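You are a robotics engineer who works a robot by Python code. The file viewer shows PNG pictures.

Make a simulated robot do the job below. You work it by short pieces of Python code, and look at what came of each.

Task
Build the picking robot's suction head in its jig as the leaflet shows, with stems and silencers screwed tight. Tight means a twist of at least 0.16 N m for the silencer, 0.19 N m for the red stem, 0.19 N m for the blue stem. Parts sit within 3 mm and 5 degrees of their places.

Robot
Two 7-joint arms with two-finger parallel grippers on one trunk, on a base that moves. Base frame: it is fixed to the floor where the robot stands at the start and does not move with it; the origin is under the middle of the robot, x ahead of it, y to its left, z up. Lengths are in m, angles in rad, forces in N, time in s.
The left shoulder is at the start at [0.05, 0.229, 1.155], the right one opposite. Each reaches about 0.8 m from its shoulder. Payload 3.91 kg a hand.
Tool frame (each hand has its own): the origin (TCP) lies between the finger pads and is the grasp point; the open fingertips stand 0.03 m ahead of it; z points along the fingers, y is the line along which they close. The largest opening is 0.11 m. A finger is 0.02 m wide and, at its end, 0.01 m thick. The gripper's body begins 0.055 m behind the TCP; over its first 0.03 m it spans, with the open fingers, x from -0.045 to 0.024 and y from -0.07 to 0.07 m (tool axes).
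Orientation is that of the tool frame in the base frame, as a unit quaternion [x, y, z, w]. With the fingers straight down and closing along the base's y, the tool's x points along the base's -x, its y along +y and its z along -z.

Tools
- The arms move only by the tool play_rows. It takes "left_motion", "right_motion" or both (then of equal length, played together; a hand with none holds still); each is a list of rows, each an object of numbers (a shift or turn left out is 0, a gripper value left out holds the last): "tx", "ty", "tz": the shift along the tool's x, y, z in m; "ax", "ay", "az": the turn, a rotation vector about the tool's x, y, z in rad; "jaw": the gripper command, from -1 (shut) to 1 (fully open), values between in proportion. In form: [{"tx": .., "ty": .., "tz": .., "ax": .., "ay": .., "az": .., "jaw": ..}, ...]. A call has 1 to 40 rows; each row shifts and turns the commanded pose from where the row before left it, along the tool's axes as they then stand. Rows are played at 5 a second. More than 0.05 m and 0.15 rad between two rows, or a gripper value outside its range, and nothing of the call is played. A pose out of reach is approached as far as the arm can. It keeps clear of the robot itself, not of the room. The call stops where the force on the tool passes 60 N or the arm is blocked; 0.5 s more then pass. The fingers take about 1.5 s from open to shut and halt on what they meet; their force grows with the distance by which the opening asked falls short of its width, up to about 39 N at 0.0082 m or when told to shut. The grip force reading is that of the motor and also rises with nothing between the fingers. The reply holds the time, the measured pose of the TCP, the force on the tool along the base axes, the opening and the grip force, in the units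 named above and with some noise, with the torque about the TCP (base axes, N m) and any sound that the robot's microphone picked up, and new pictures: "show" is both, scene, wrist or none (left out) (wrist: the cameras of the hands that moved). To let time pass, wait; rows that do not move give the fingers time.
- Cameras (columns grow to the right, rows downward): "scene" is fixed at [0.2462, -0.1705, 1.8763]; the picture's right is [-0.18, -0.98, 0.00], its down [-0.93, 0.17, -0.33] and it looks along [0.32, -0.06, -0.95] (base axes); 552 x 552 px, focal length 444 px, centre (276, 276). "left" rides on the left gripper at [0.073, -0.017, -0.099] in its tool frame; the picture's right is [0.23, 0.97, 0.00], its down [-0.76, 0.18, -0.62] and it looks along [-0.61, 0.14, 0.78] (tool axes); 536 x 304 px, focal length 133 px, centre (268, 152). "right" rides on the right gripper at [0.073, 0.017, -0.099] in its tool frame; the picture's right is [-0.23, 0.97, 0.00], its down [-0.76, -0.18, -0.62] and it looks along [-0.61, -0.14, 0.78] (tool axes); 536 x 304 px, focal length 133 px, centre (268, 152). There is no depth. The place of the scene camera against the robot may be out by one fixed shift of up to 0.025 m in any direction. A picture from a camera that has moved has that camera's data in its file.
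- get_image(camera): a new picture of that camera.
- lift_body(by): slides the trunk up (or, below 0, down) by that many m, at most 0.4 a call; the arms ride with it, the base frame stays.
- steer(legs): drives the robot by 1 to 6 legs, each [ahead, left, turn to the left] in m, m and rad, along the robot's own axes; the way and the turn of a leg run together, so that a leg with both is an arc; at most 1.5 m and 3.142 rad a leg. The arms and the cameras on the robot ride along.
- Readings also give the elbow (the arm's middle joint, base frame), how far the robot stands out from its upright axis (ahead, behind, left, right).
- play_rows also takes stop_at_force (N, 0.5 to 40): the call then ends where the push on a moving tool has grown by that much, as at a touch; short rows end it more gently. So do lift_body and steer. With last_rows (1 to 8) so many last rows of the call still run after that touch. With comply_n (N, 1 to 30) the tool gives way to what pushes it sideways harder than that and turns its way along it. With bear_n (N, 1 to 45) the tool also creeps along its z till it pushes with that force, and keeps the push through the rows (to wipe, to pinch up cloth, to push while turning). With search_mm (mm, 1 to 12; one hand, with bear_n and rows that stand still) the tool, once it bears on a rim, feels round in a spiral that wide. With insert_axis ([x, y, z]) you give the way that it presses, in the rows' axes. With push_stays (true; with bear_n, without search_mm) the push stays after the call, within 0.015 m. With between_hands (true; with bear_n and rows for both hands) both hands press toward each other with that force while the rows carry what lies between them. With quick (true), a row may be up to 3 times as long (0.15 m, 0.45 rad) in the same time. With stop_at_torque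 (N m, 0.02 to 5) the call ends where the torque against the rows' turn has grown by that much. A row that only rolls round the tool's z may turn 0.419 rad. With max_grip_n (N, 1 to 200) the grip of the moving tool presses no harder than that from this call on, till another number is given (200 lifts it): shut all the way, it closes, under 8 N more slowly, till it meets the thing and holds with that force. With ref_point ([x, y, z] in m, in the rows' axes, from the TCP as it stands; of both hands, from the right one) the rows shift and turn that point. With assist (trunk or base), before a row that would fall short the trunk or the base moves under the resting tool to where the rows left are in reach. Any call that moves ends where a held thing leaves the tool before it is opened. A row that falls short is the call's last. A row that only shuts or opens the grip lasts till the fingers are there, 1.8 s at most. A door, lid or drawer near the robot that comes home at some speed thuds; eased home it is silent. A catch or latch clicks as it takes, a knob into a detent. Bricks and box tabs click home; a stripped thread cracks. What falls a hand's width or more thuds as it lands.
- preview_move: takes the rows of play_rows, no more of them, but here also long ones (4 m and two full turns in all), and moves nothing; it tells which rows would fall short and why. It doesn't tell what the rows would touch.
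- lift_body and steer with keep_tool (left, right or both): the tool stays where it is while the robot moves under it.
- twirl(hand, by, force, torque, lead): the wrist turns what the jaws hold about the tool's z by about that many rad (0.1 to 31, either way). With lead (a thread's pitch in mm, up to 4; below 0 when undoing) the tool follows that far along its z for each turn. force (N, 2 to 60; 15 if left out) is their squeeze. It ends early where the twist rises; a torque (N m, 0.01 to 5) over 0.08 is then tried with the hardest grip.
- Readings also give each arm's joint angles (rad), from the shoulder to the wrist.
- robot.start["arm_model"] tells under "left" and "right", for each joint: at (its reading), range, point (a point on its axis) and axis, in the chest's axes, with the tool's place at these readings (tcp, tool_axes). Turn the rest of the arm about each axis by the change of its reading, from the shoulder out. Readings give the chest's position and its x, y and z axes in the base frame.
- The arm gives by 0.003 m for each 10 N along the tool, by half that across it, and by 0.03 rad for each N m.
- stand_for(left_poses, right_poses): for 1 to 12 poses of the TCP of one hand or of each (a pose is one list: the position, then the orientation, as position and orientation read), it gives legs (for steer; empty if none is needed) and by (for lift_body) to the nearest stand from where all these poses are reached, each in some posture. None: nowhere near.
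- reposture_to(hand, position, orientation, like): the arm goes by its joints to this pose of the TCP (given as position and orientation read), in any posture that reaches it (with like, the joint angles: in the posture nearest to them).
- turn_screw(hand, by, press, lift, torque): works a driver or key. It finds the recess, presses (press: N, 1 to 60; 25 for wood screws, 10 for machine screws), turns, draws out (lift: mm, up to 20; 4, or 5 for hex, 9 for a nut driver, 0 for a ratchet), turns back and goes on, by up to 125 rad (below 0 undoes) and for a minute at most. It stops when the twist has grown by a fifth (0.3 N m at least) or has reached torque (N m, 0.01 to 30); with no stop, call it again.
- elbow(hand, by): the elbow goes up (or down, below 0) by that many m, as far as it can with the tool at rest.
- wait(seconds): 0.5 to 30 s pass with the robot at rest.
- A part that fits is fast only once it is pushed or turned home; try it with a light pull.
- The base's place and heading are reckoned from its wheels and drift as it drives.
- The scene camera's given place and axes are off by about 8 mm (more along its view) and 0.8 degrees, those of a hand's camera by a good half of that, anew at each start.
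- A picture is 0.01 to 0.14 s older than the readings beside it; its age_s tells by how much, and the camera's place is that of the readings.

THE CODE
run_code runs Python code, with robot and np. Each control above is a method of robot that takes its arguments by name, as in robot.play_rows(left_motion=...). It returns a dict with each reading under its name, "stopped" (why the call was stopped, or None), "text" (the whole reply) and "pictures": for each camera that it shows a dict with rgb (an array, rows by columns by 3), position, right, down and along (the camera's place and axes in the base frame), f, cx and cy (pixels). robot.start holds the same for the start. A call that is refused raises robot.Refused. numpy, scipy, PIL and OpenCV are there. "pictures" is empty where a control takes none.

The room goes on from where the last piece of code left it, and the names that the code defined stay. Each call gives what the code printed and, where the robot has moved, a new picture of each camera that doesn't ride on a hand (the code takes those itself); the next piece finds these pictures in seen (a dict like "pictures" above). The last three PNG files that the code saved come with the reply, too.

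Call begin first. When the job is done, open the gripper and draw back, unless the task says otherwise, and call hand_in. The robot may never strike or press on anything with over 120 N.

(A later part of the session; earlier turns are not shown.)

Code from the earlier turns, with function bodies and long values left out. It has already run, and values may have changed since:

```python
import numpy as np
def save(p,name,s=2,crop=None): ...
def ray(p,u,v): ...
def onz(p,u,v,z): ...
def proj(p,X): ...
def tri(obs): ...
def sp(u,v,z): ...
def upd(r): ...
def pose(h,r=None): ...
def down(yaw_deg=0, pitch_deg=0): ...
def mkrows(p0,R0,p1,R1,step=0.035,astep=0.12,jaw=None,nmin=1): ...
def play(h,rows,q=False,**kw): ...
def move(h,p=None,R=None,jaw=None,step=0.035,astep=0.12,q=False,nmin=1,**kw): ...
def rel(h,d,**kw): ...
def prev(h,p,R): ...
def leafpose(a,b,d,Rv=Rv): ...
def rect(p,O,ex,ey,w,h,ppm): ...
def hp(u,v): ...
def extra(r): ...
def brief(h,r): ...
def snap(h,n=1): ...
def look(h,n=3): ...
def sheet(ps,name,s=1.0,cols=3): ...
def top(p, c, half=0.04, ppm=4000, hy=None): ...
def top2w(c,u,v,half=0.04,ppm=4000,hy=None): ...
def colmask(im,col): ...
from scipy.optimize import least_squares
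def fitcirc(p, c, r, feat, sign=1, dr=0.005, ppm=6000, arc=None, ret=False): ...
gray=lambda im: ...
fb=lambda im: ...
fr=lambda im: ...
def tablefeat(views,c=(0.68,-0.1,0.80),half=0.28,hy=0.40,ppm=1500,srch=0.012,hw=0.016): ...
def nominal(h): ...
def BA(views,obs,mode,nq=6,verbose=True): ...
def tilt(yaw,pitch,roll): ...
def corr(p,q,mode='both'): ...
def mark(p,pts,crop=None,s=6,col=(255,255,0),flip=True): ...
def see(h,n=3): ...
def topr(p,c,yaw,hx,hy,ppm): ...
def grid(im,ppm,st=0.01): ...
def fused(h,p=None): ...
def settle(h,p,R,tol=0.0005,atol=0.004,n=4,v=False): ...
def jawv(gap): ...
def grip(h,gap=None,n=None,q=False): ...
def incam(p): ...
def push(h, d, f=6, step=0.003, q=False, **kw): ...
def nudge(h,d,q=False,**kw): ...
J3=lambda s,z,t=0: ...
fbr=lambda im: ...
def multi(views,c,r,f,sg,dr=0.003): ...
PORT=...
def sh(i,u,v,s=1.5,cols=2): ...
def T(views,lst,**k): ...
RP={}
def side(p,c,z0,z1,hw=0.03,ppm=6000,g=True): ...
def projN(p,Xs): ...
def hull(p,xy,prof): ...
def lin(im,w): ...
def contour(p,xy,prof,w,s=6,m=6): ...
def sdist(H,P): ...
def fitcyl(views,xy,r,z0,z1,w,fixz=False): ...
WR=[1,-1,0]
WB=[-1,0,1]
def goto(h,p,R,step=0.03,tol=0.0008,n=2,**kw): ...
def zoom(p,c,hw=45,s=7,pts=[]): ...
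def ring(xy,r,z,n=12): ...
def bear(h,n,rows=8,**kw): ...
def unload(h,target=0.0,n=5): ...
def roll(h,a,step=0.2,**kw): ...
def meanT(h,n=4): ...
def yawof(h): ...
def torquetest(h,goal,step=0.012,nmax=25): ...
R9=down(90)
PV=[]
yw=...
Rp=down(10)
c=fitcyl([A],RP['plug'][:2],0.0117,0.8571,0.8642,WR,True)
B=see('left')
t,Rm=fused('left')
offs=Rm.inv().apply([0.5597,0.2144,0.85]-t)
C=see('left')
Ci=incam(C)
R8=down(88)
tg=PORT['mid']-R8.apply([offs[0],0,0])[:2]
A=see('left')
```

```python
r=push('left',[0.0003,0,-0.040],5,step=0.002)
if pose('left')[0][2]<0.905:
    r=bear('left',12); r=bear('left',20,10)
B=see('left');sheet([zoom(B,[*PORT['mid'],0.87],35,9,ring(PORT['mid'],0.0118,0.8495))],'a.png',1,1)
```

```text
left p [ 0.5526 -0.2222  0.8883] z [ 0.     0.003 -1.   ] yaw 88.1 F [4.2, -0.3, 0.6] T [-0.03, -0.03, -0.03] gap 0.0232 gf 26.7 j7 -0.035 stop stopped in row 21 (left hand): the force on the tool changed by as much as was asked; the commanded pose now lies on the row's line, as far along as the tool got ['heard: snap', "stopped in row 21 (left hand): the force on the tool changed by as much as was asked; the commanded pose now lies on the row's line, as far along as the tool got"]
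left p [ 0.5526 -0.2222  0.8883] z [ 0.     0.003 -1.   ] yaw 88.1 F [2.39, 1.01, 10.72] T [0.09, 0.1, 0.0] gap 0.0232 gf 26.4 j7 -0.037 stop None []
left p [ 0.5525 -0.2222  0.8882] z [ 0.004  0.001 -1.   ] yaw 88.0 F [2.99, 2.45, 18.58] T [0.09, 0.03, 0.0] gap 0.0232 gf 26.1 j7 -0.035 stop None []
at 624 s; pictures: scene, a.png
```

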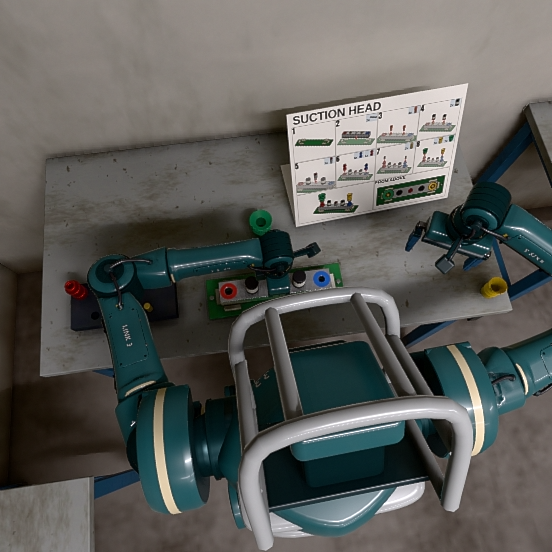

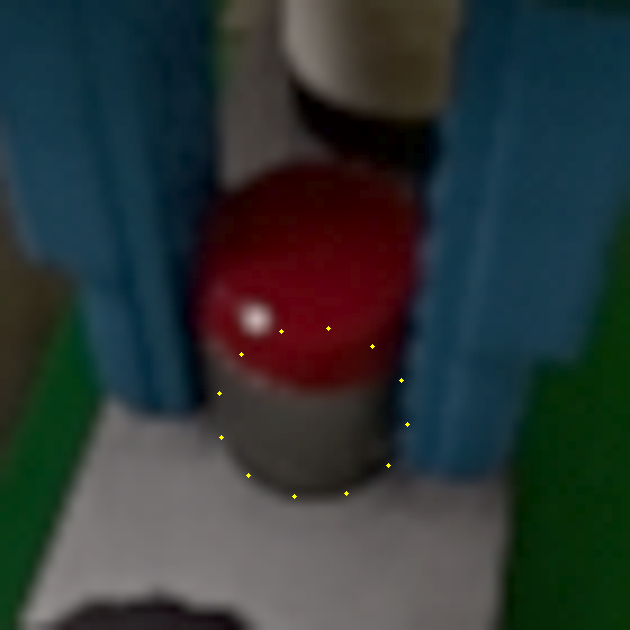

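```python
unload('left',-2); 
r=grip('left',0.045)
r=rel('left',[0,0,0.10],step=0.015)
r=move('left',[0.58,0.05,0.99],down(40),jaw=1)
SV=[]
for x,y,z,yw,pt in [(0.58,0.20,0.95,10,40),(0.61,0.21,0.95,5,20),(0.65,0.215,0.955,0,0),(0.62,0.19,0.955,90,0),(0.62,0.25,0.955,90,0),(0.62,0.21,0.96,170,0)]:
    r=move('left',[x,y,z],down(yw,pt)); SV.append(see('left'))
sheet([side(SV[i],RP[n],0.81,0.91,0.025,6500) for i in (0,1) for n in ('red','blue')],'a.png',1,4)
sheet(SV,'b.png',1.5,2)
```

```text
left p [ 0.5525 -0.2222  0.8882] z [ 0.003  0.003 -1.   ] yaw 88.0 F [3.06, -0.69, -1.22] T [-0.04, -0.1, 0.03] gap 0.0232 gf 26.4 j7 -0.033 stop None []
left p [ 0.5525 -0.2227  0.8887] z [ 0.003  0.003 -1.   ] yaw 88.0 F [0.47, -0.15, -0.31] T [-0.02, 0.0, -0.03] gap 0.0449 gf 0.1 j7 -0.03 stop None []
left p [ 0.5511 -0.2213  0.99  ] z [ 0.003 -0.    -1.   ] yaw 88.0 F [0.0, 0.9, -0.5] T [0.03, -0.01, 0.0] gap 0.0449 gf 0.1 j7 -0.007 stop None []
left p [0.5801 0.0498 0.9909] z [-0.002 -0.005 -1.   ] yaw 39.8 F [-0.5, -0.5, -0.5] T [-0.01, -0.03, 0.02] gap 0.1099 gf 0.0 j7 -1.515 stop None []
left p [0.5807 0.2009 0.9493] z [ 0.633  0.118 -0.765] yaw 9.4 F [0.4, 0.6, 0.3] T [-0.01, 0.03, 0.01] gap 0.1099 gf 0.0 j7 -2.143 stop None []
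left p [0.6088 0.2102 0.9507] z [ 0.338  0.025 -0.941] yaw 5.3 F [0.3, -0.6, -0.2] T [-0.04, -0.01, 0.02] gap 0.1099 gf 0.1 j7 -2.562 stop None []
left p [0.6515 0.2143 0.9557] z [-0.002 -0.002 -1.   ] yaw -0.1 F [0.1, 0.0, -0.8] T [0.0, 0.02, -0.03] gap 0.1099 gf 0.0 j7 -2.819 stop None []
left p [0.6208 0.189  0.9557] z [-0.001  0.001 -1.   ] yaw 90.0 F [-0.5, -0.5, 0.2] T [-0.03, 0.01, -0.01] gap 0.1099 gf 0.1 j7 -1.134 stop None []
left p [0.6196 0.2527 0.9547] z [-0.003 -0.003 -1.   ] yaw 89.8 F [-0.3, -0.2, -0.1] T [0.0, 0.01, 0.04] gap 0.1099 gf 0.0 j7 -1.339 stop None []
left p [0.6204 0.2086 0.9617] z [ 0.004  0.004 -1.   ] yaw 170.1 F [0.2, 0.1, 0.1] T [-0.02, -0.04, 0.0] gap 0.1099 gf 0.0 j7 0.208 stop None []
at 650 s; pictures: scene, a.png, b.png
```

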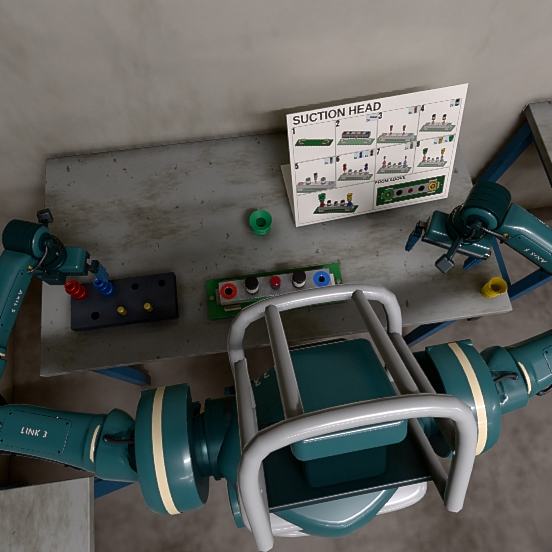

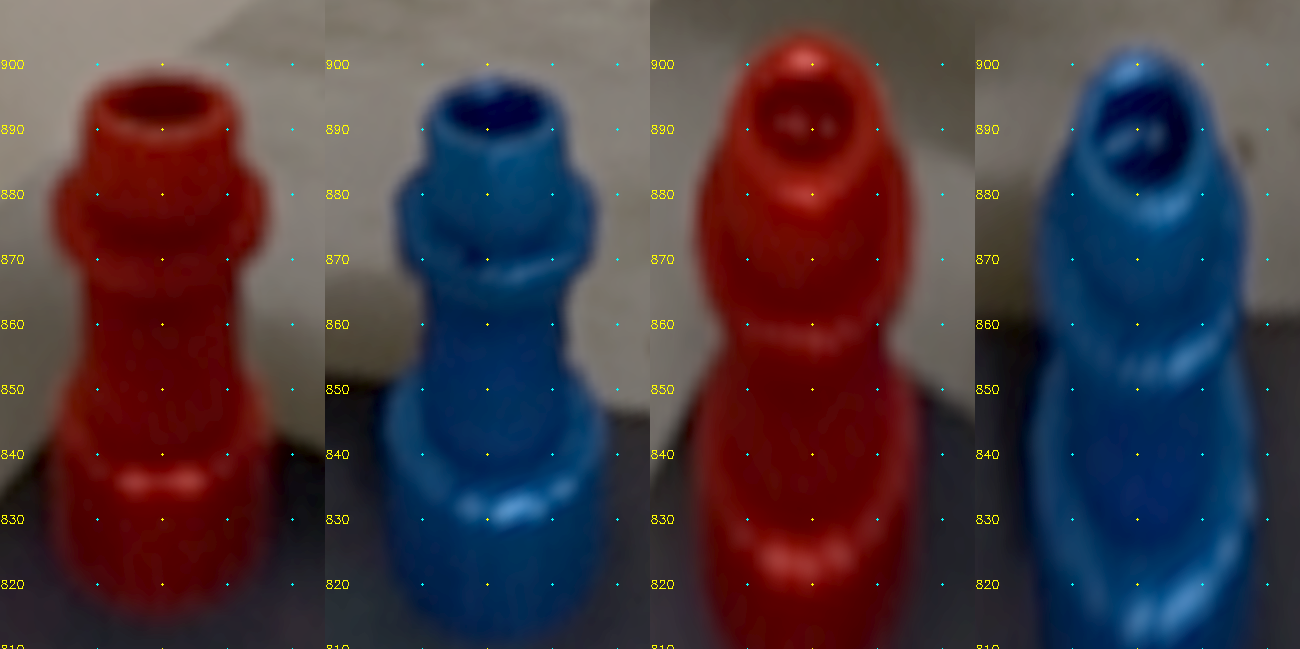

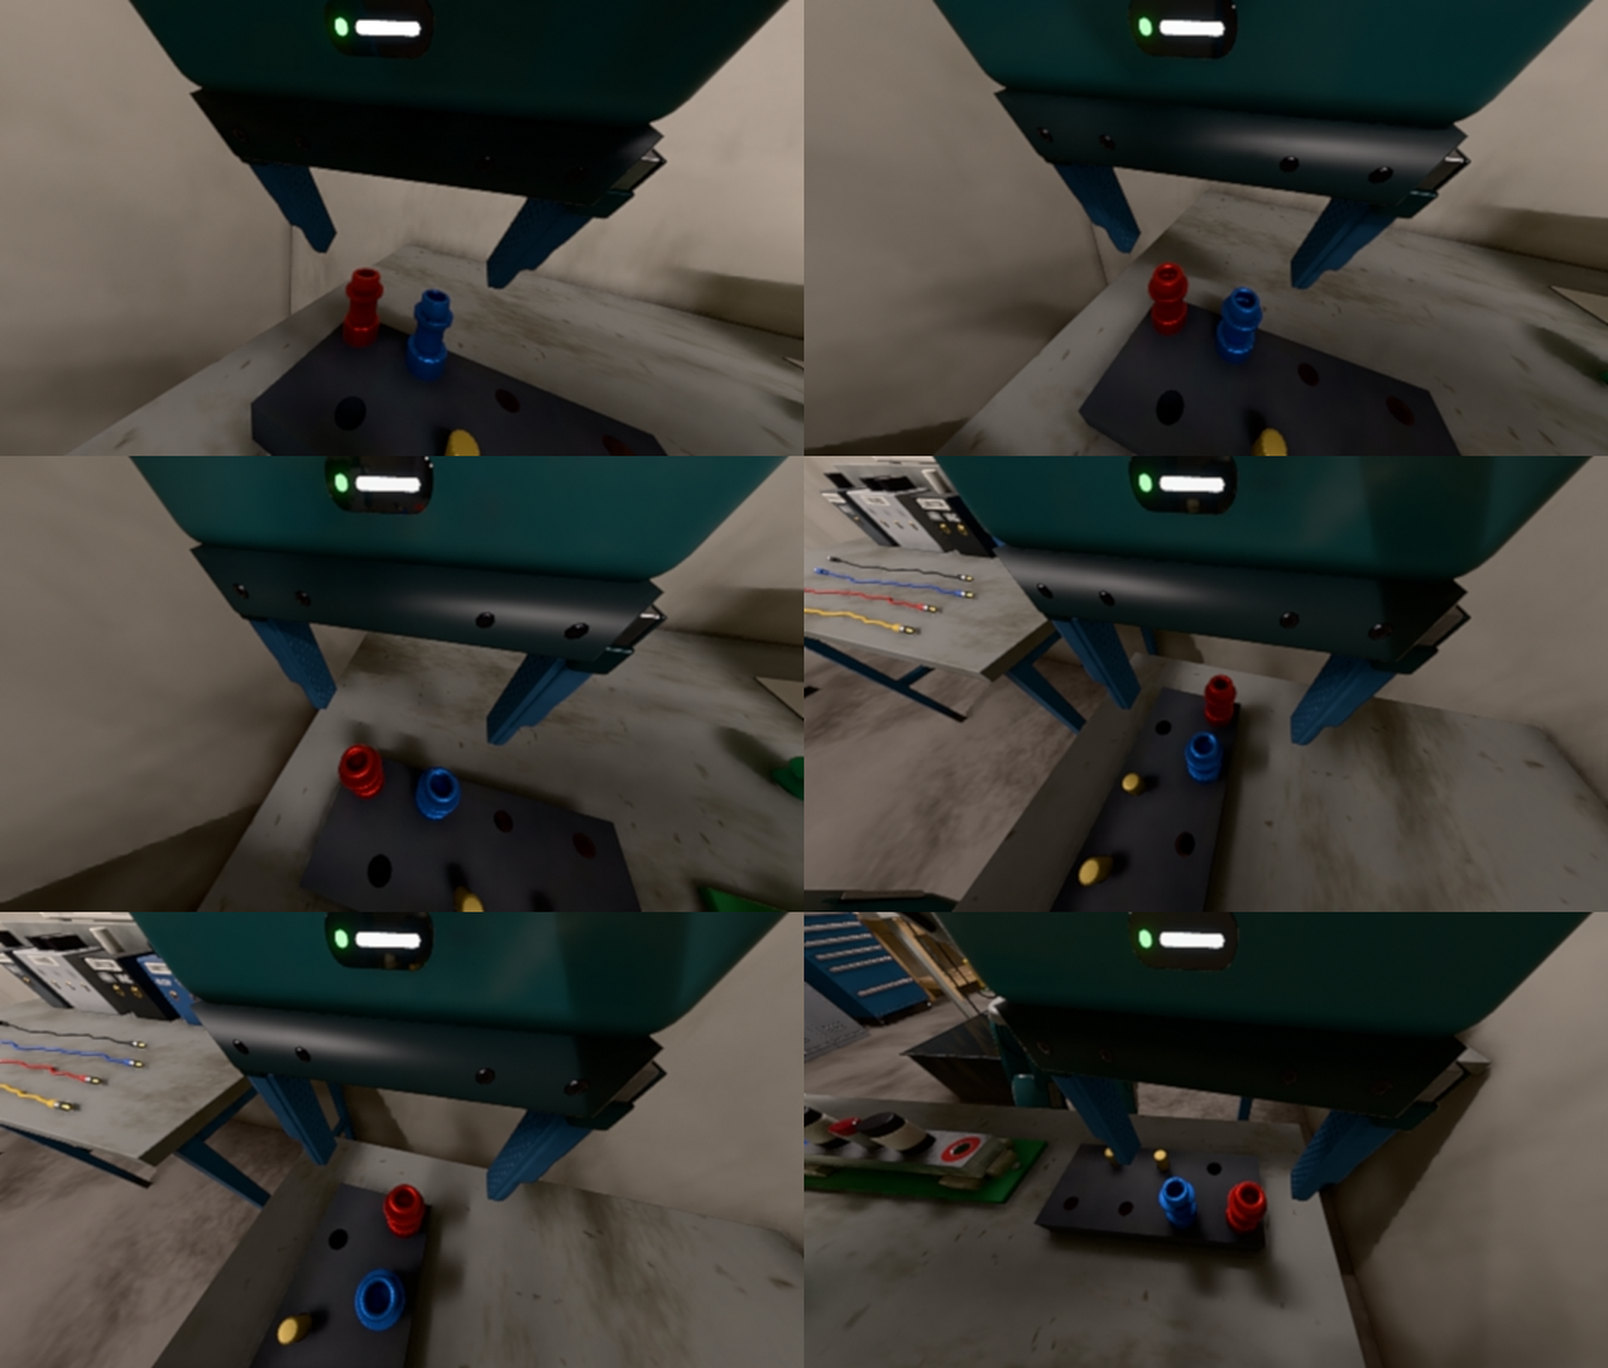

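```python
def fitrev(views,xy,pieces,w,free_z=True):
    allp=[x for pc in pieces for x in pc]
    cs=[contour(p,xy,allp,w) for p in views]
    def res(q):
        x=q/1000
        return np.r_[np.concatenate([np.min([sdist(hull(p,x[:2],[(r+x[2],z+x[3]) for r,z in pc]).astype(float),c) for pc in pieces],0) for p,c in zip(views,cs)]),q[3]*(0.2 if free_z else 20)]
    s=least_squares(res,np.array([xy[0],xy[1],0,0])*1000,loss='soft_l1',f_scale=0.4,jac=lambda q:np.array([(res(q+d)-res(q-d))/0.2 for d in np.eye(4)*0.1]).T)
    return s.x/1000,round(float(np.median(np.abs(s.fun))),2)
def stem(rs,rr,z0=0.828): return [[(0.016,z0),(0.016,z0+0.016)],[(rs,z0),(rs,z0+0.064)],[(rr,z0+0.047),(rr,z0+0.050)]]
fr_,e=fitrev(SV,RP['red'][:2],stem(0.0115,0.0155),WR);print(fr_,e)
fb_,e=fitrev(SV,RP['blue'][:2],stem(0.0105,0.0145),WB);print(fb_,e)
for p in SV[2:]:
    print(fitcirc(p,[*fr_[:2],0.8925],0.0085,lambda im:im[...,0]/50.,-1,0.002)[:2],fitcirc(p,[*fb_[:2],0.8925],0.008,lambda im:im[...,2]/50.,-1,0.002)[:2])
```

```text
[0.6201 0.2448 0.0004 0.0039] 0.63
[0.6173 0.1801 0.0008 0.0031] 0.64
(array([0.6192, 0.2447, 0.8925]), np.float64(0.008032793036995776)) (array([0.6175, 0.1813, 0.8925]), np.float64(0.007959225261297779))
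(array([0.6212, 0.244 , 0.8925]), np.float64(0.0068840370956808365)) (array([0.618 , 0.1792, 0.8925]), np.float64(0.007723953861907369))
(array([0.6204, 0.2449, 0.8925]), np.float64(0.0077048796466483525)) (array([0.6173, 0.18  , 0.8925]), np.float64(0.008308888548762172))
(array([0.6208, 0.244 , 0.8925]), np.float64(0.008099880556191536)) (array([0.6183, 0.1791, 0.8925]), np.float64(0.007717293430266738))
at 650 s; pictures: none, as the robot has not moved
```

```python
RS=np.array([0.6203,0.2445]); BS=np.array([0.6177,0.1800])
r=move('left',[*RS,0.96],R9,jaw=jawv(0.036))
goto('left',[*RS,0.935],R9,step=0.01,n=1)
goto('left',[*RS,0.917],R9,step=0.005,tol=0.0006,n=3,stop_at_force=3)
r=grip('left',0.0268)
A=see('left')
r=push('left',[0,0,-0.013],3,step=0.001)
print(fused('left')[0])
B=see('left')
sheet([zoom(p,[*RS,0.875],38,8,ring(RS,0.0115,0.893)+ring(RS,0.0155,0.879)) for p in (A,B)],'a.png',1,2)
```

```text
left p [0.6193 0.2453 0.9603] z [-0.001 -0.01  -1.   ] yaw 90.5 F [0.9, -0.1, 0.2] T [-0.02, 0.0, 0.0] gap 0.0362 gf 0.0 j7 -1.309 stop None []
left settled err mm [-0.4 -0.3 -0.4] mrad [ 1.8 -0.8 -3.9] it 1
left settled err mm [-0.4  0.4  1. ] mrad [2.4 3.6 3.3] it 3
left p [0.6217 0.2439 0.9162] z [-0.003  0.003 -1.   ] yaw 90.2 F [-0.09, -0.1, 0.26] T [-0.02, -0.01, 0.0] gap 0.0266 gf 0.1 j7 -1.304 stop None []
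left p [0.6207 0.244  0.9097] z [-0.003  0.003 -1.   ] yaw 90.2 F [0.1, 0.5, -0.1] T [-0.03, -0.05, 0.04] gap 0.0266 gf 0.1 j7 -1.304 stop stopped in row 9 (left hand): the force on the tool changed by as much as was asked; the commanded pose now lies on the row's line, as far along as the tool got ["stopped in row 9 (left hand): the force on the tool changed by as much as was asked; the commanded pose now lies on the row's line, as far along as the tool got"]
[0.6202 0.2444 0.9104]
at 662 s; pictures: scene, a.png
```

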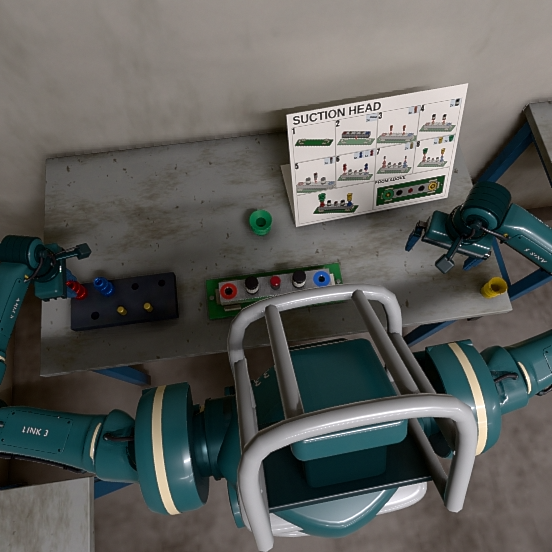

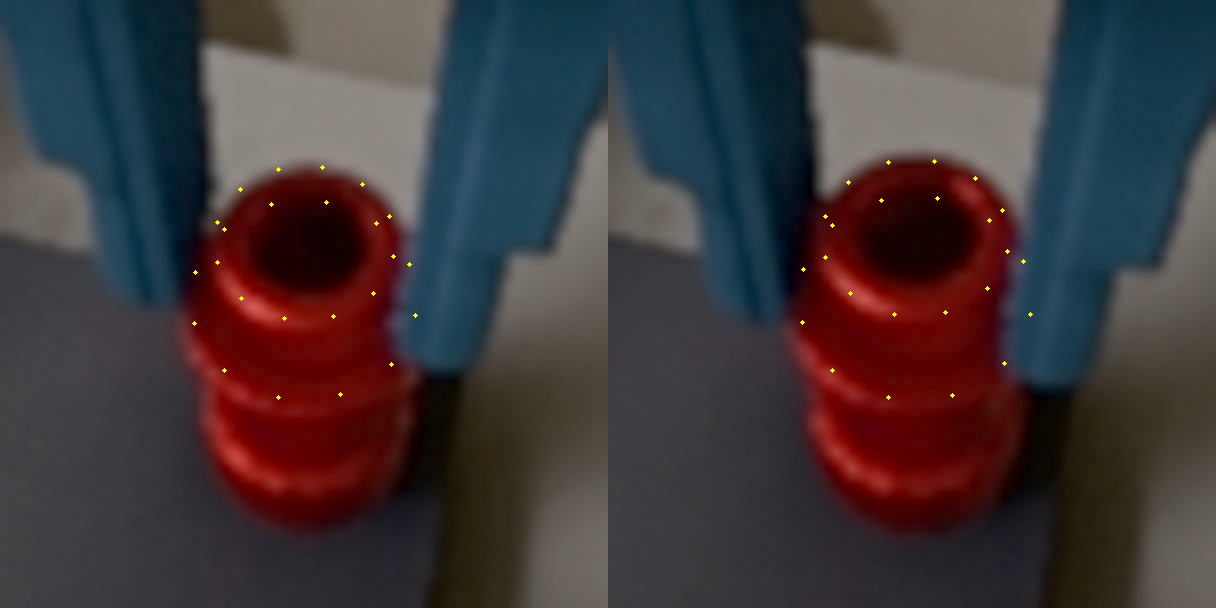

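```python
r=nudge('left',[0,0,0.001])
r=grip('left',None,200)
t,Rm=fused('left'); offs=Rm.inv().apply([*RS,0.828]-t); print(t,offs); Rgr=Rm
B=see('left')
r=push('left',[0,0,0.04],15,step=0.004)
r=rel('left',[0,0,0.075])
C=see('left');Ci=incam(C)
sheet([zoom(incam(p),[0,0,-0.04],38,8,ring([0,0],0.0115,-0.018)+ring([0,0],0.016,-0.083)) for p in (B,C)],'a.png',1,2)
```

```text
left p [0.6195 0.2432 0.911 ] z [-0.003  0.003 -1.   ] yaw 90.2 F [-0.22, 0.0, 0.15] T [0.0, 0.0, 0.02] gap 0.0266 gf 0.0 j7 -1.304 stop None []
left p [0.6195 0.2432 0.911 ] z [-0.003  0.003 -1.   ] yaw 90.2 F [-0.06, -0.24, -0.08] T [-0.02, -0.03, -0.03] gap 0.024 gf 39.2 j7 -1.304 stop None []
[0.6204 0.244  0.9107] [-0.0003 -0.0001  0.0827]
left p [0.6207 0.2438 0.9507] z [-0.003  0.003 -1.   ] yaw 90.2 F [-0.5, 0.2, -0.4] T [0.0, -0.01, -0.04] gap 0.024 gf 38.8 j7 -1.302 stop None []
left p [0.6201 0.2431 1.0258] z [-0.003  0.003 -1.   ] yaw 90.2 F [-0.8, 0.8, -0.2] T [0.03, 0.0, -0.02] gap 0.024 gf 38.7 j7 -1.299 stop None []
at 668 s; pictures: scene, a.png
```

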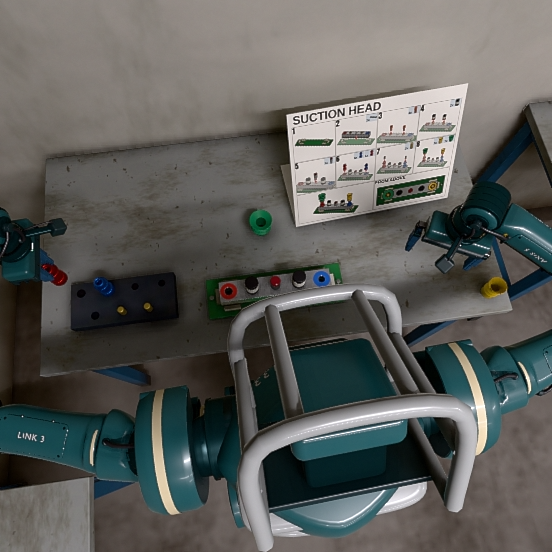

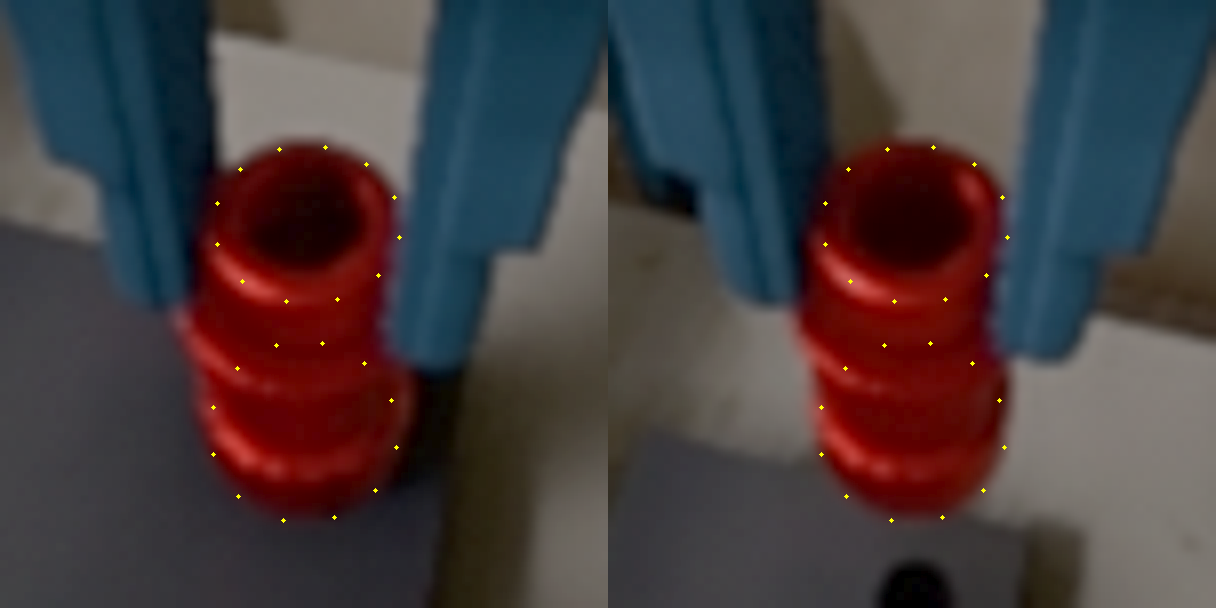

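```python
Rk=down(150)
r=move('left',[0.58,0.02,1.025],down(120))
r=move('left',[*PORT['red'],1.02],Rk)
A=see('left'); print(fitcirc(A,[*PORT['red'],0.8495],0.0195,fr,1,0.003,arc=(240,420)),PORT['red'])
goto('left',[*PORT['red'],0.960],Rk,step=0.01,tol=0.0006,n=3,stop_at_force=4)
B=see('left')
r=push('left',[0,0,-0.030],4,step=0.002)
t,Rm=fused('left');print(t,'tip',t+Rm.apply([0,0,0.09]))
D=see('left')
sheet([zoom(p,[*PORT['red'],0.88],34,8,ring(PORT['red'],0.0195,0.8495)) for p in (A,B,D)],'a.png',1,3)
```

```text
left p [0.5788 0.0229 1.0271] z [-0.    -0.004 -1.   ] yaw 119.7 F [-0.4, -1.0, -0.9] T [-0.02, -0.02, 0.01] gap 0.024 gf 39.2 j7 -0.021 stop None []
left p [ 0.5576 -0.1108  1.0187] z [ 0.002  0.008 -1.   ] yaw 150.2 F [-0.5, 0.2, -0.7] T [-0.02, -0.02, 0.01] gap 0.024 gf 39.8 j7 0.906 stop None []
(array([ 0.5574, -0.1096,  0.8495]), np.float64(0.017624970520903834), np.float64(0.24198228040260325)) [ 0.5578 -0.1088]
left settled err mm [-1.  -0.1 -0.7] mrad [2.5 0.3 1.7] it 3
left p [ 0.5573 -0.1101  0.9401] z [-0.003 -0.003 -1.   ] yaw 150.1 F [-1.4, -0.3, 0.2] T [-0.02, 0.04, 0.02] gap 0.024 gf 38.9 j7 0.874 stop stopped in row 13 (left hand): the force on the tool changed by as much as was asked; the commanded pose now lies on the row's line, as far along as the tool got ["stopped in row 13 (left hand): the force on the tool changed by as much as was asked; the commanded pose now lies on the row's line, as far along as the tool got"]
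[ 0.5576 -0.1096  0.9399] tip [ 0.5574 -0.1098  0.8499]
at 680 s; pictures: scene, a.png
```

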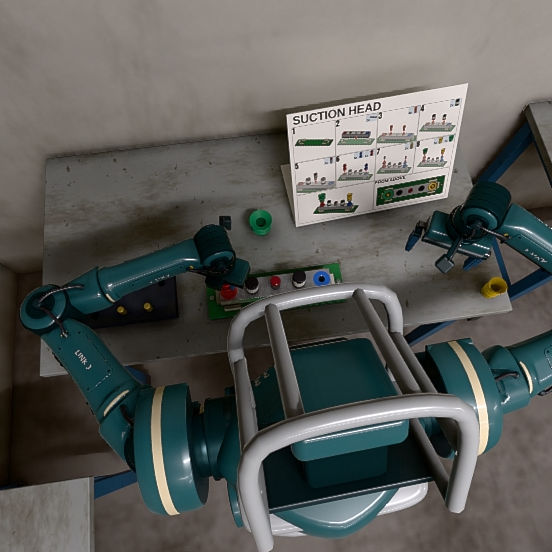

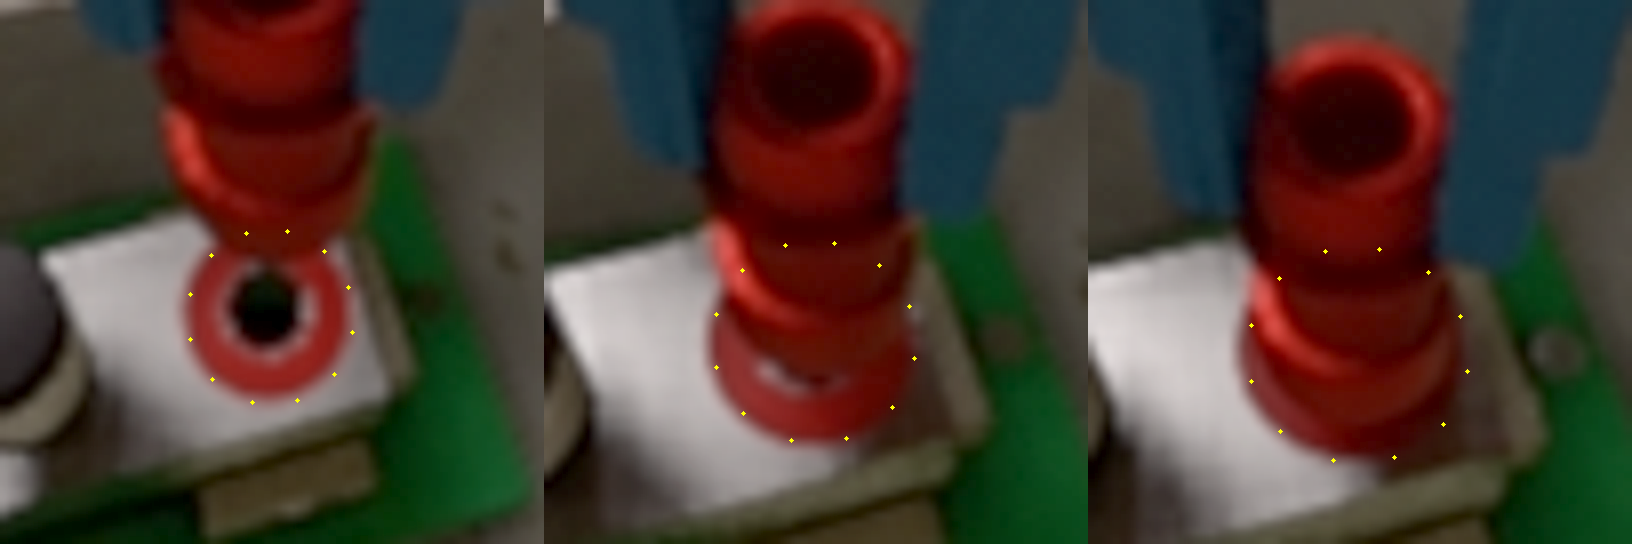

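```python
r=bear('left',8,3,search_mm=2.5)
for i in range(3):
    r=play('left',[dict(az=0.15) for k in range(8)],bear_n=5,stop_at_torque=0.15)
    print(fused('left')[0])
    if r['stopped']: break
```

```text
left p [ 0.557  -0.1099  0.938 ] z [ 0.016 -0.008 -1.   ] yaw 150.3 F [-0.18, -0.14, 6.99] T [-0.03, 0.08, -0.01] gap 0.024 gf 38.5 j7 0.885 stop stopped in row 3 (left hand): it sank and bears again, or is held from two sides; the commanded pose is now the measured one ['the left tool went since the first touch: [-0.0011, -0.0005, -0.0004]', 'stopped in row 3 (left hand): it sank and bears again, or is held from two sides; the commanded pose is now the measured one']
left p [ 0.5566 -0.1101  0.9376] z [ 0.013 -0.012 -1.   ] yaw 81.7 F [1.2, -2.2, 5.4] T [-0.17, 0.15, 0.01] gap 0.024 gf 39.4 j7 -0.304 stop None []
[ 0.5563 -0.1097  0.937 ]
left p [ 0.556  -0.1101  0.9358] z [ 0.014 -0.013 -1.   ] yaw 13.2 F [-0.6, -3.2, 0.8] T [0.01, 0.03, 0.02] gap 0.024 gf 38.7 j7 -1.497 stop None []
[ 0.5557 -0.1099  0.9359]
left p [ 0.5561 -0.1098  0.9354] z [ 0.011 -0.013 -1.   ] yaw -56.0 F [0.8, 0.9, 4.8] T [-0.2, 0.11, 0.06] gap 0.024 gf 39.2 j7 -2.702 stop None []
[ 0.5565 -0.1096  0.9354]
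at 697 s; pictures: scene
```

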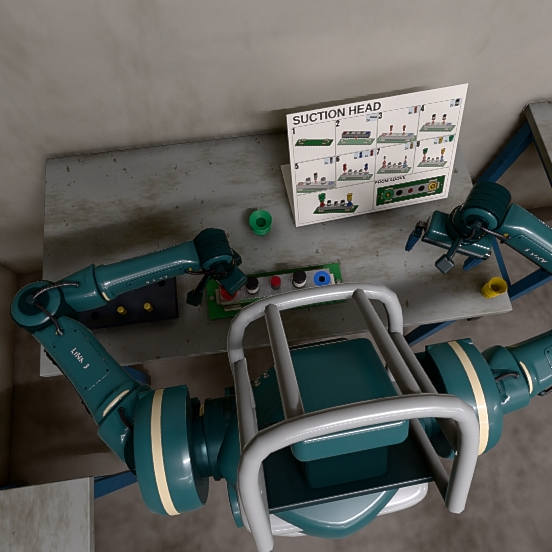

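```python
r=nudge('left',[0,0,0.002]); r=nudge('left',[0,0,0.0015]); r=nudge('left',[0,0,0.001])
D=see('left')
sheet([zoom(incam(p),[0,0,-0.04],38,8,ring([0,0],0.0115,-0.018)+ring([0,0],0.016,-0.083)) for p in (C,D)],'a.png',1,2)
```

```text
left p [ 0.5562 -0.1098  0.9354] z [ 0.013 -0.014 -1.   ] yaw -56.0 F [0.74, 0.52, -0.17] T [-0.16, 0.11, -0.01] gap 0.024 gf 38.5 j7 -2.7 stop None []
left p [ 0.5562 -0.1098  0.9354] z [ 0.013 -0.014 -1.   ] yaw -56.0 F [0.38, 0.43, -3.25] T [-0.16, 0.08, 0.01] gap 0.024 gf 39.5 j7 -2.7 stop None []
left p [ 0.5562 -0.1098  0.9354] z [ 0.013 -0.014 -1.   ] yaw -56.0 F [-0.1, 0.45, -6.25] T [-0.16, 0.05, 0.01] gap 0.024 gf 38.9 j7 -2.7 stop None []
at 700 s; pictures: scene, a.png
```

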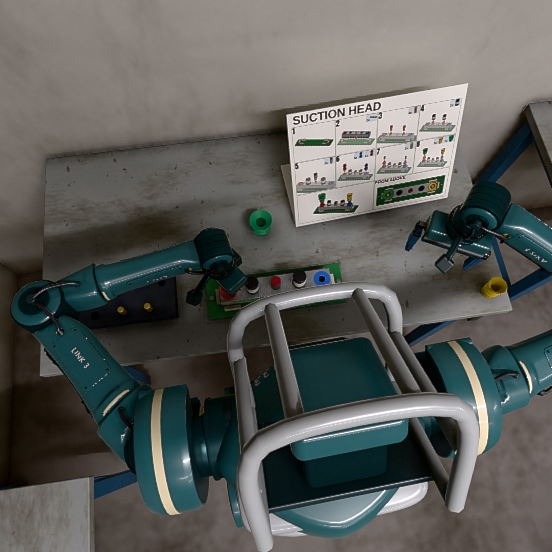

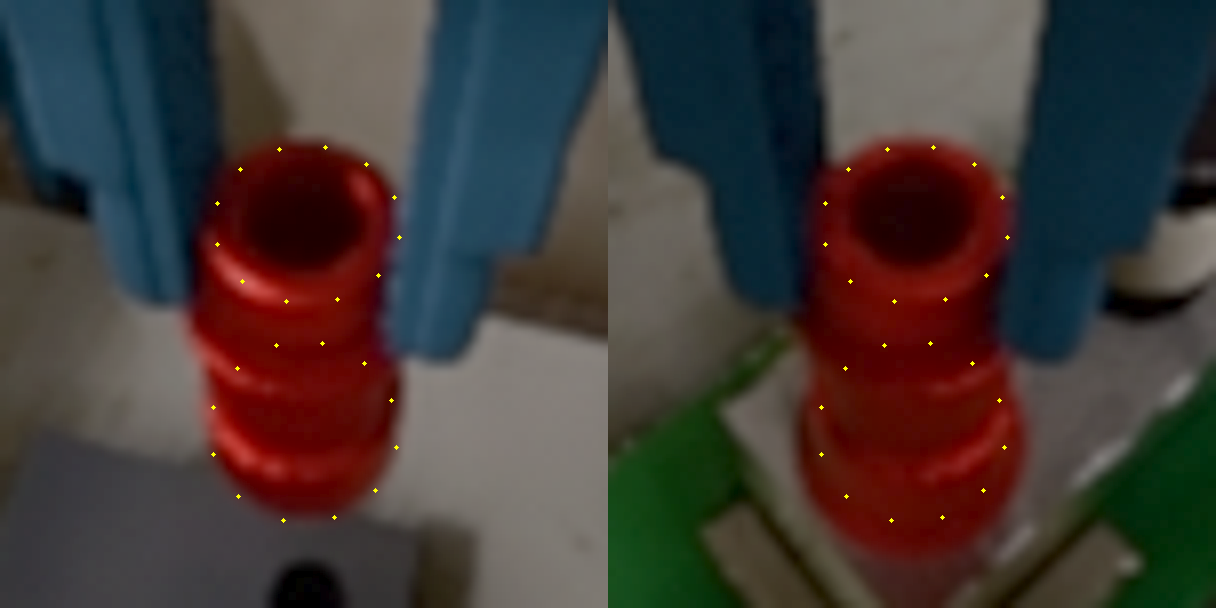

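```python
unload('left',0)
r=grip('left',0.036)
r=move('left',[*PORT['red'],0.938],down(30)); r=move('left',[*PORT['red'],0.938],down(120))
settle('left',[0.5574,-0.1096,0.9368],down(120),tol=0.0006,atol=0.006,n=3)
r=upd(robot.twirl(hand='left',by=24.0,force=20,torque=0.26,lead=2.0)); brief('left',r)
D=see('left')
sheet([zoom(incam(p),[0,0,-0.04],38,8,ring([0,0],0.0115,-0.018)+ring([0,0],0.016,-0.083)) for p in (C,D)],'a.png',1,2)
```

```text
left p [ 0.5558 -0.1099  0.9355] z [ 0.016 -0.008 -1.   ] yaw -56.0 F [2.92, 2.84, 0.05] T [-0.2, 0.06, -0.03] gap 0.024 gf 39.1 j7 -2.693 stop None []
left p [ 0.555  -0.1107  0.9355] z [ 0.016 -0.008 -1.   ] yaw -56.0 F [0.61, 0.65, -0.24] T [-0.03, -0.02, 0.01] gap 0.0362 gf 0.1 j7 -2.69 stop None []
left p [ 0.5587 -0.1076  0.9376] z [-0.001 -0.004 -1.   ] yaw 30.0 F [0.3, 0.7, -0.9] T [-0.01, 0.03, 0.0] gap 0.0362 gf 0.2 j7 -1.223 stop None []
left p [ 0.5571 -0.109   0.9372] z [ 0.003  0.005 -1.   ] yaw 120.0 F [-0.4, -0.1, 0.2] T [-0.03, 0.03, 0.04] gap 0.0362 gf 0.2 j7 0.354 stop None []
left settled err mm [-0.8 -0.7 -0.3] mrad [-1.   8.4 -0.2] it 3
left p [ 0.5575 -0.1104  0.9331] z [-0.     0.004 -1.   ] yaw 6.5 F [-0.09, 0.04, 0.21] T [-0.03, 0.0, 0.01] gap 0.0385 gf 0.0 j7 -1.637 stop the twist at the wrist rose to the torque asked for ['fingers rolled: 21.328', 'strokes: 9', 'stopped: the twist at the wrist rose to the torque asked for']
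at 790 s; pictures: scene, a.png
```

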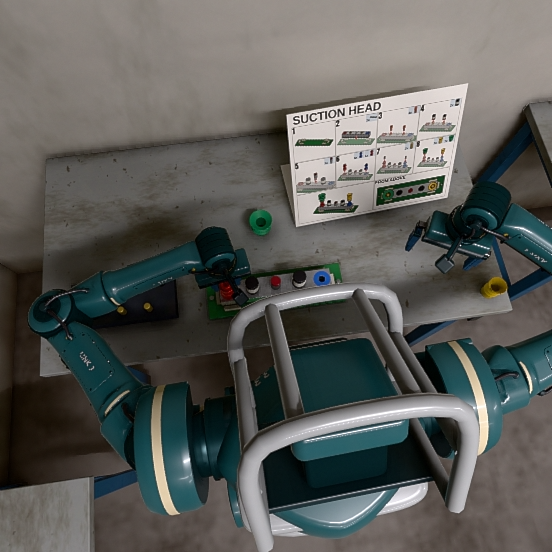

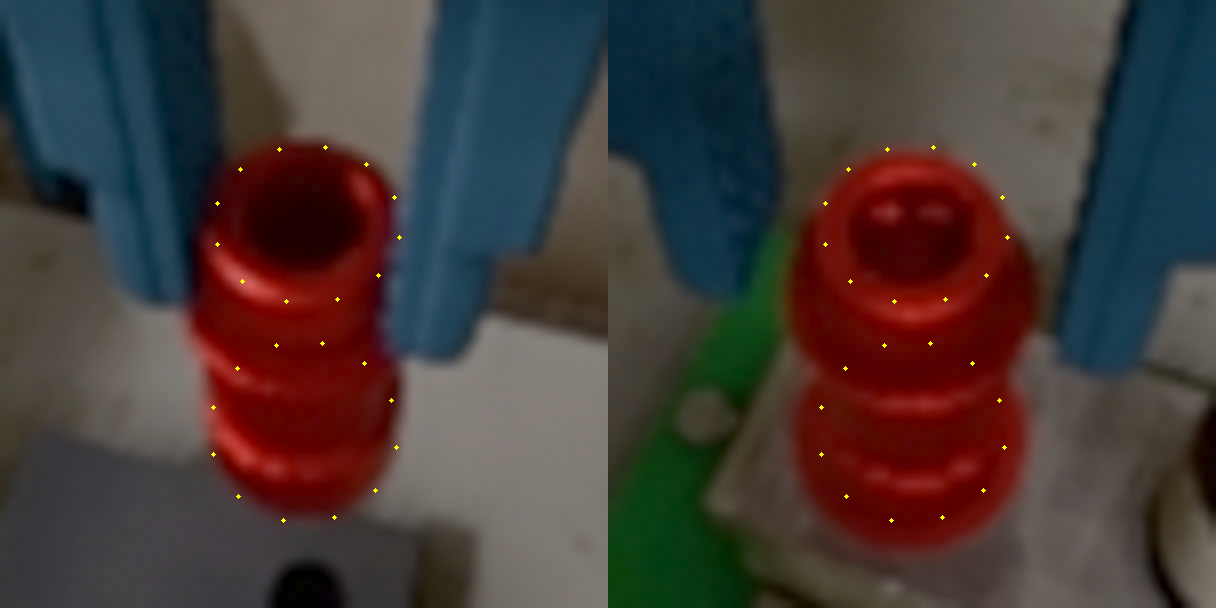

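```python
torquetest('left',0.225,step=0.007,nmax=12)
r=grip('left',0.038)
r=rel('left',[0,0,0.05],step=0.015)
r=move('left',[0.60,0.05,0.99],down(60))
r=move('left',[*BS,0.96],R9,jaw=jawv(0.034))
goto('left',[*BS,0.935],R9,step=0.01,n=1)
goto('left',[*BS,0.917],R9,step=0.005,tol=0.0006,n=3,stop_at_force=3)
r=grip('left',0.0248)
A=see('left')
r=push('left',[0,0,-0.013],3,step=0.001)
print(fused('left')[0])
B=see('left')
sheet([zoom(p,[*BS,0.875],38,8,ring(BS,0.0105,0.893)+ring(BS,0.0145,0.879)) for p in (A,B)],'a.png',1,2)
```

```text
left p [ 0.5575 -0.1104  0.9331] z [ 0.002  0.004 -1.   ] yaw 6.7 F [0.02, -0.09, 0.26] T [0.01, -0.03, -0.01] gap 0.0243 gf 39.1 j7 -1.637 stop None []
t0 0.005 [(0.007, -0.0, 0.245)]
held 0.265
left p [ 0.5576 -0.1104  0.9331] z [ 0.002  0.002 -1.   ] yaw 6.7 F [-0.02, -0.21, -0.09] T [-0.01, 0.0, 0.25] gap 0.0243 gf 39.0 j7 -1.637 stop None []
left p [ 0.5576 -0.1104  0.9331] z [ 0.002  0.002 -1.   ] yaw 6.1 F [-0.05, -0.06, -0.18] T [0.05, -0.01, -0.03] gap 0.0381 gf 0.0 j7 -1.646 stop None []
left p [ 0.5577 -0.1096  0.9823] z [ 0.002  0.002 -1.   ] yaw 6.1 F [0.4, 0.5, 0.3] T [0.02, 0.0, -0.02] gap 0.0381 gf 0.0 j7 -1.618 stop None []
left p [0.6004 0.0513 0.9898] z [-0.002 -0.001 -1.   ] yaw 60.3 F [0.5, 0.9, -0.4] T [0.01, 0.0, 0.0] gap 0.0381 gf 0.0 j7 -1.199 stop None []
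left p [0.6163 0.1797 0.9612] z [ 0.003 -0.003 -1.   ] yaw 90.2 F [0.7, -0.4, -0.2] T [0.01, -0.03, 0.02] gap 0.0345 gf 0.0 j7 -1.096 stop None []
left settled err mm [-0.5 -0.4 -0.1] mrad [-2.9 -2.5  1.7] it 1
left settled err mm [0.1 0.7 0.4] mrad [ 1.8 -1.4  1.9] it 3
left p [0.6182 0.1808 0.9166] z [-0.001 -0.001 -1.   ] yaw 90.2 F [-0.14, -0.08, -0.11] T [-0.01, 0.0, -0.02] gap 0.0242 gf 0.0 j7 -1.107 stop None []
left p [0.6189 0.1795 0.9105] z [-0.001 -0.001 -1.   ] yaw 90.2 F [0.7, 0.2, 0.6] T [-0.04, -0.02, 0.01] gap 0.0242 gf 0.1 j7 -1.107 stop stopped in row 12 (left hand): the force on the tool changed by as much as was asked; the commanded pose now lies on the row's line, as far along as the tool got ["stopped in row 12 (left hand): the force on the tool changed by as much as was asked; the commanded pose now lies on the row's line, as far along as the tool got"]
[0.6196 0.1797 0.91  ]
at 811 s; pictures: scene, a.png
```

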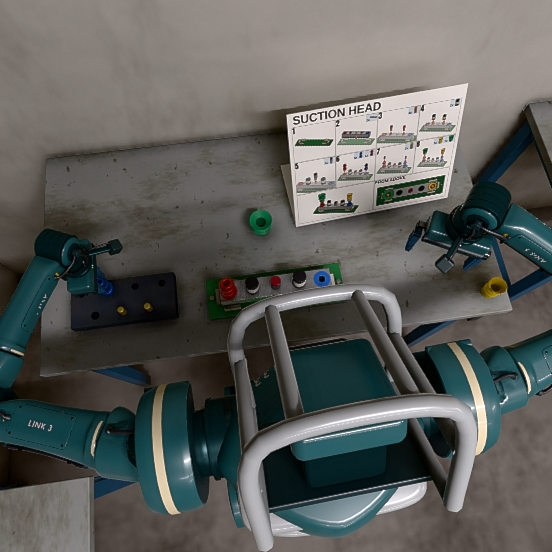

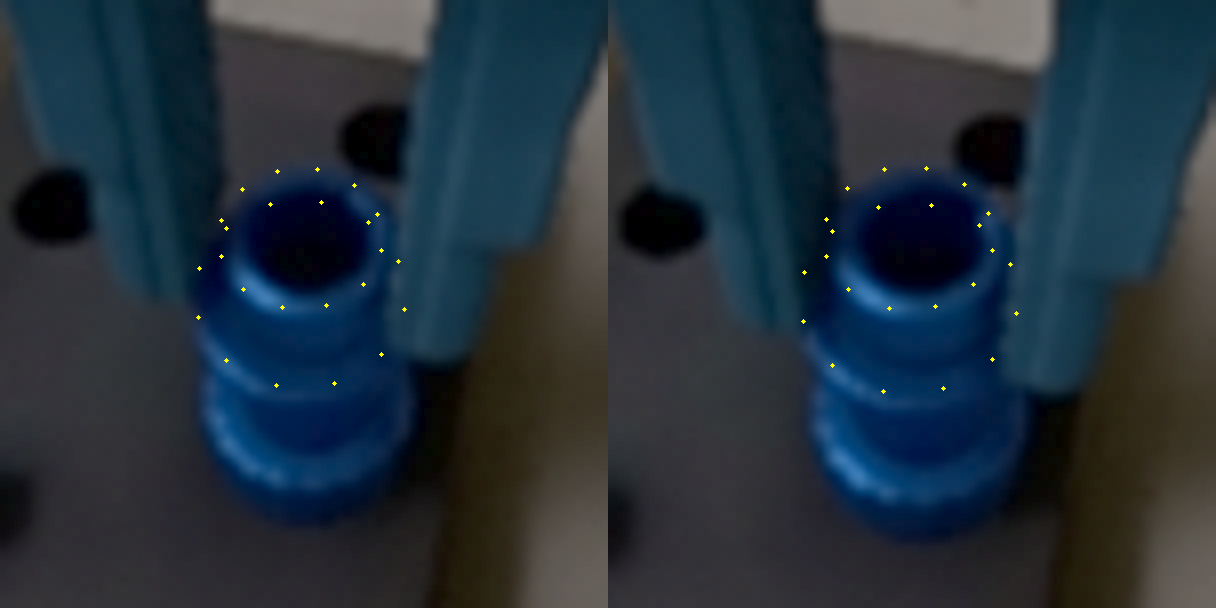

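```python
r=nudge('left',[-0.0006,0,0.0012])
r=grip('left',None,200)
t,Rm=fused('left'); print(t,Rm.inv().apply([*BS,0.828]-t))
r=push('left',[0,0,0.04],15,step=0.004)
r=rel('left',[0,0,0.09])
C=see('left');Ci=incam(C)
r=move('left',[0.60,-0.05,1.04],down(110))
Rk=down(140)
r=move('left',[*PORT['blue'],1.035],Rk)
A=see('left'); c=fitcirc(A,[*PORT['blue'],0.8495],0.0195,fb,1,0.003,arc=(225,405));print(c,PORT['blue'])
goto('left',[*PORT['blue'],0.960],Rk,step=0.01,tol=0.0006,n=3,stop_at_force=4)
B=see('left')
sheet([zoom(Ci,[0,0,-0.04],34,8,ring([0,0],0.0105,-0.018)+ring([0,0],0.016,-0.083))]+[zoom(p,[*PORT['blue'],0.88],34,8,ring(PORT['blue'],0.0195,0.8495)) for p in (A,B)],'a.png',1,3)
```

```text
left p [0.6168 0.1803 0.9107] z [-0.001 -0.001 -1.   ] yaw 90.2 F [0.12, -0.35, -0.02] T [0.01, 0.03, 0.03] gap 0.0242 gf 0.1 j7 -1.11 stop None []
left p [0.6169 0.1803 0.9107] z [-0.001 -0.001 -1.   ] yaw 90.2 F [0.11, -0.13, 0.21] T [0.02, -0.01, -0.01] gap 0.0212 gf 38.6 j7 -1.11 stop None []
[0.6178 0.1802 0.9112] [ 0.0001 -0.      0.0832]
left p [0.6173 0.18   0.9504] z [-0.001 -0.001 -1.   ] yaw 90.2 F [0.3, 0.7, -2.0] T [-0.03, -0.05, 0.0] gap 0.0212 gf 39.6 j7 -1.105 stop None []
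left p [0.6189 0.18   1.0412] z [ 0.001 -0.001 -1.   ] yaw 90.0 F [0.0, -0.2, -0.6] T [-0.01, -0.05, 0.0] gap 0.0212 gf 38.6 j7 -1.096 stop None []
left p [ 0.5987 -0.0514  1.0383] z [ 0.002  0.006 -1.   ] yaw 110.0 F [0.5, 0.0, -0.1] T [-0.04, 0.02, 0.01] gap 0.0212 gf 39.7 j7 -0.035 stop None []
left p [ 0.5502 -0.3359  1.0368] z [ 0.002 -0.005 -1.   ] yaw 140.1 F [0.3, -0.4, -0.7] T [0.02, 0.02, -0.01] gap 0.0212 gf 39.1 j7 0.923 stop None []
(array([ 0.5498, -0.3364,  0.8495]), np.float64(0.018191412040040836), np.float64(0.3008183202737785)) [ 0.5481 -0.3353]
left settled err mm [1.3 0.5 0.7] mrad [ 3.3 -4.8 -0.8] it 3
at 828 s; pictures: scene, a.png
```

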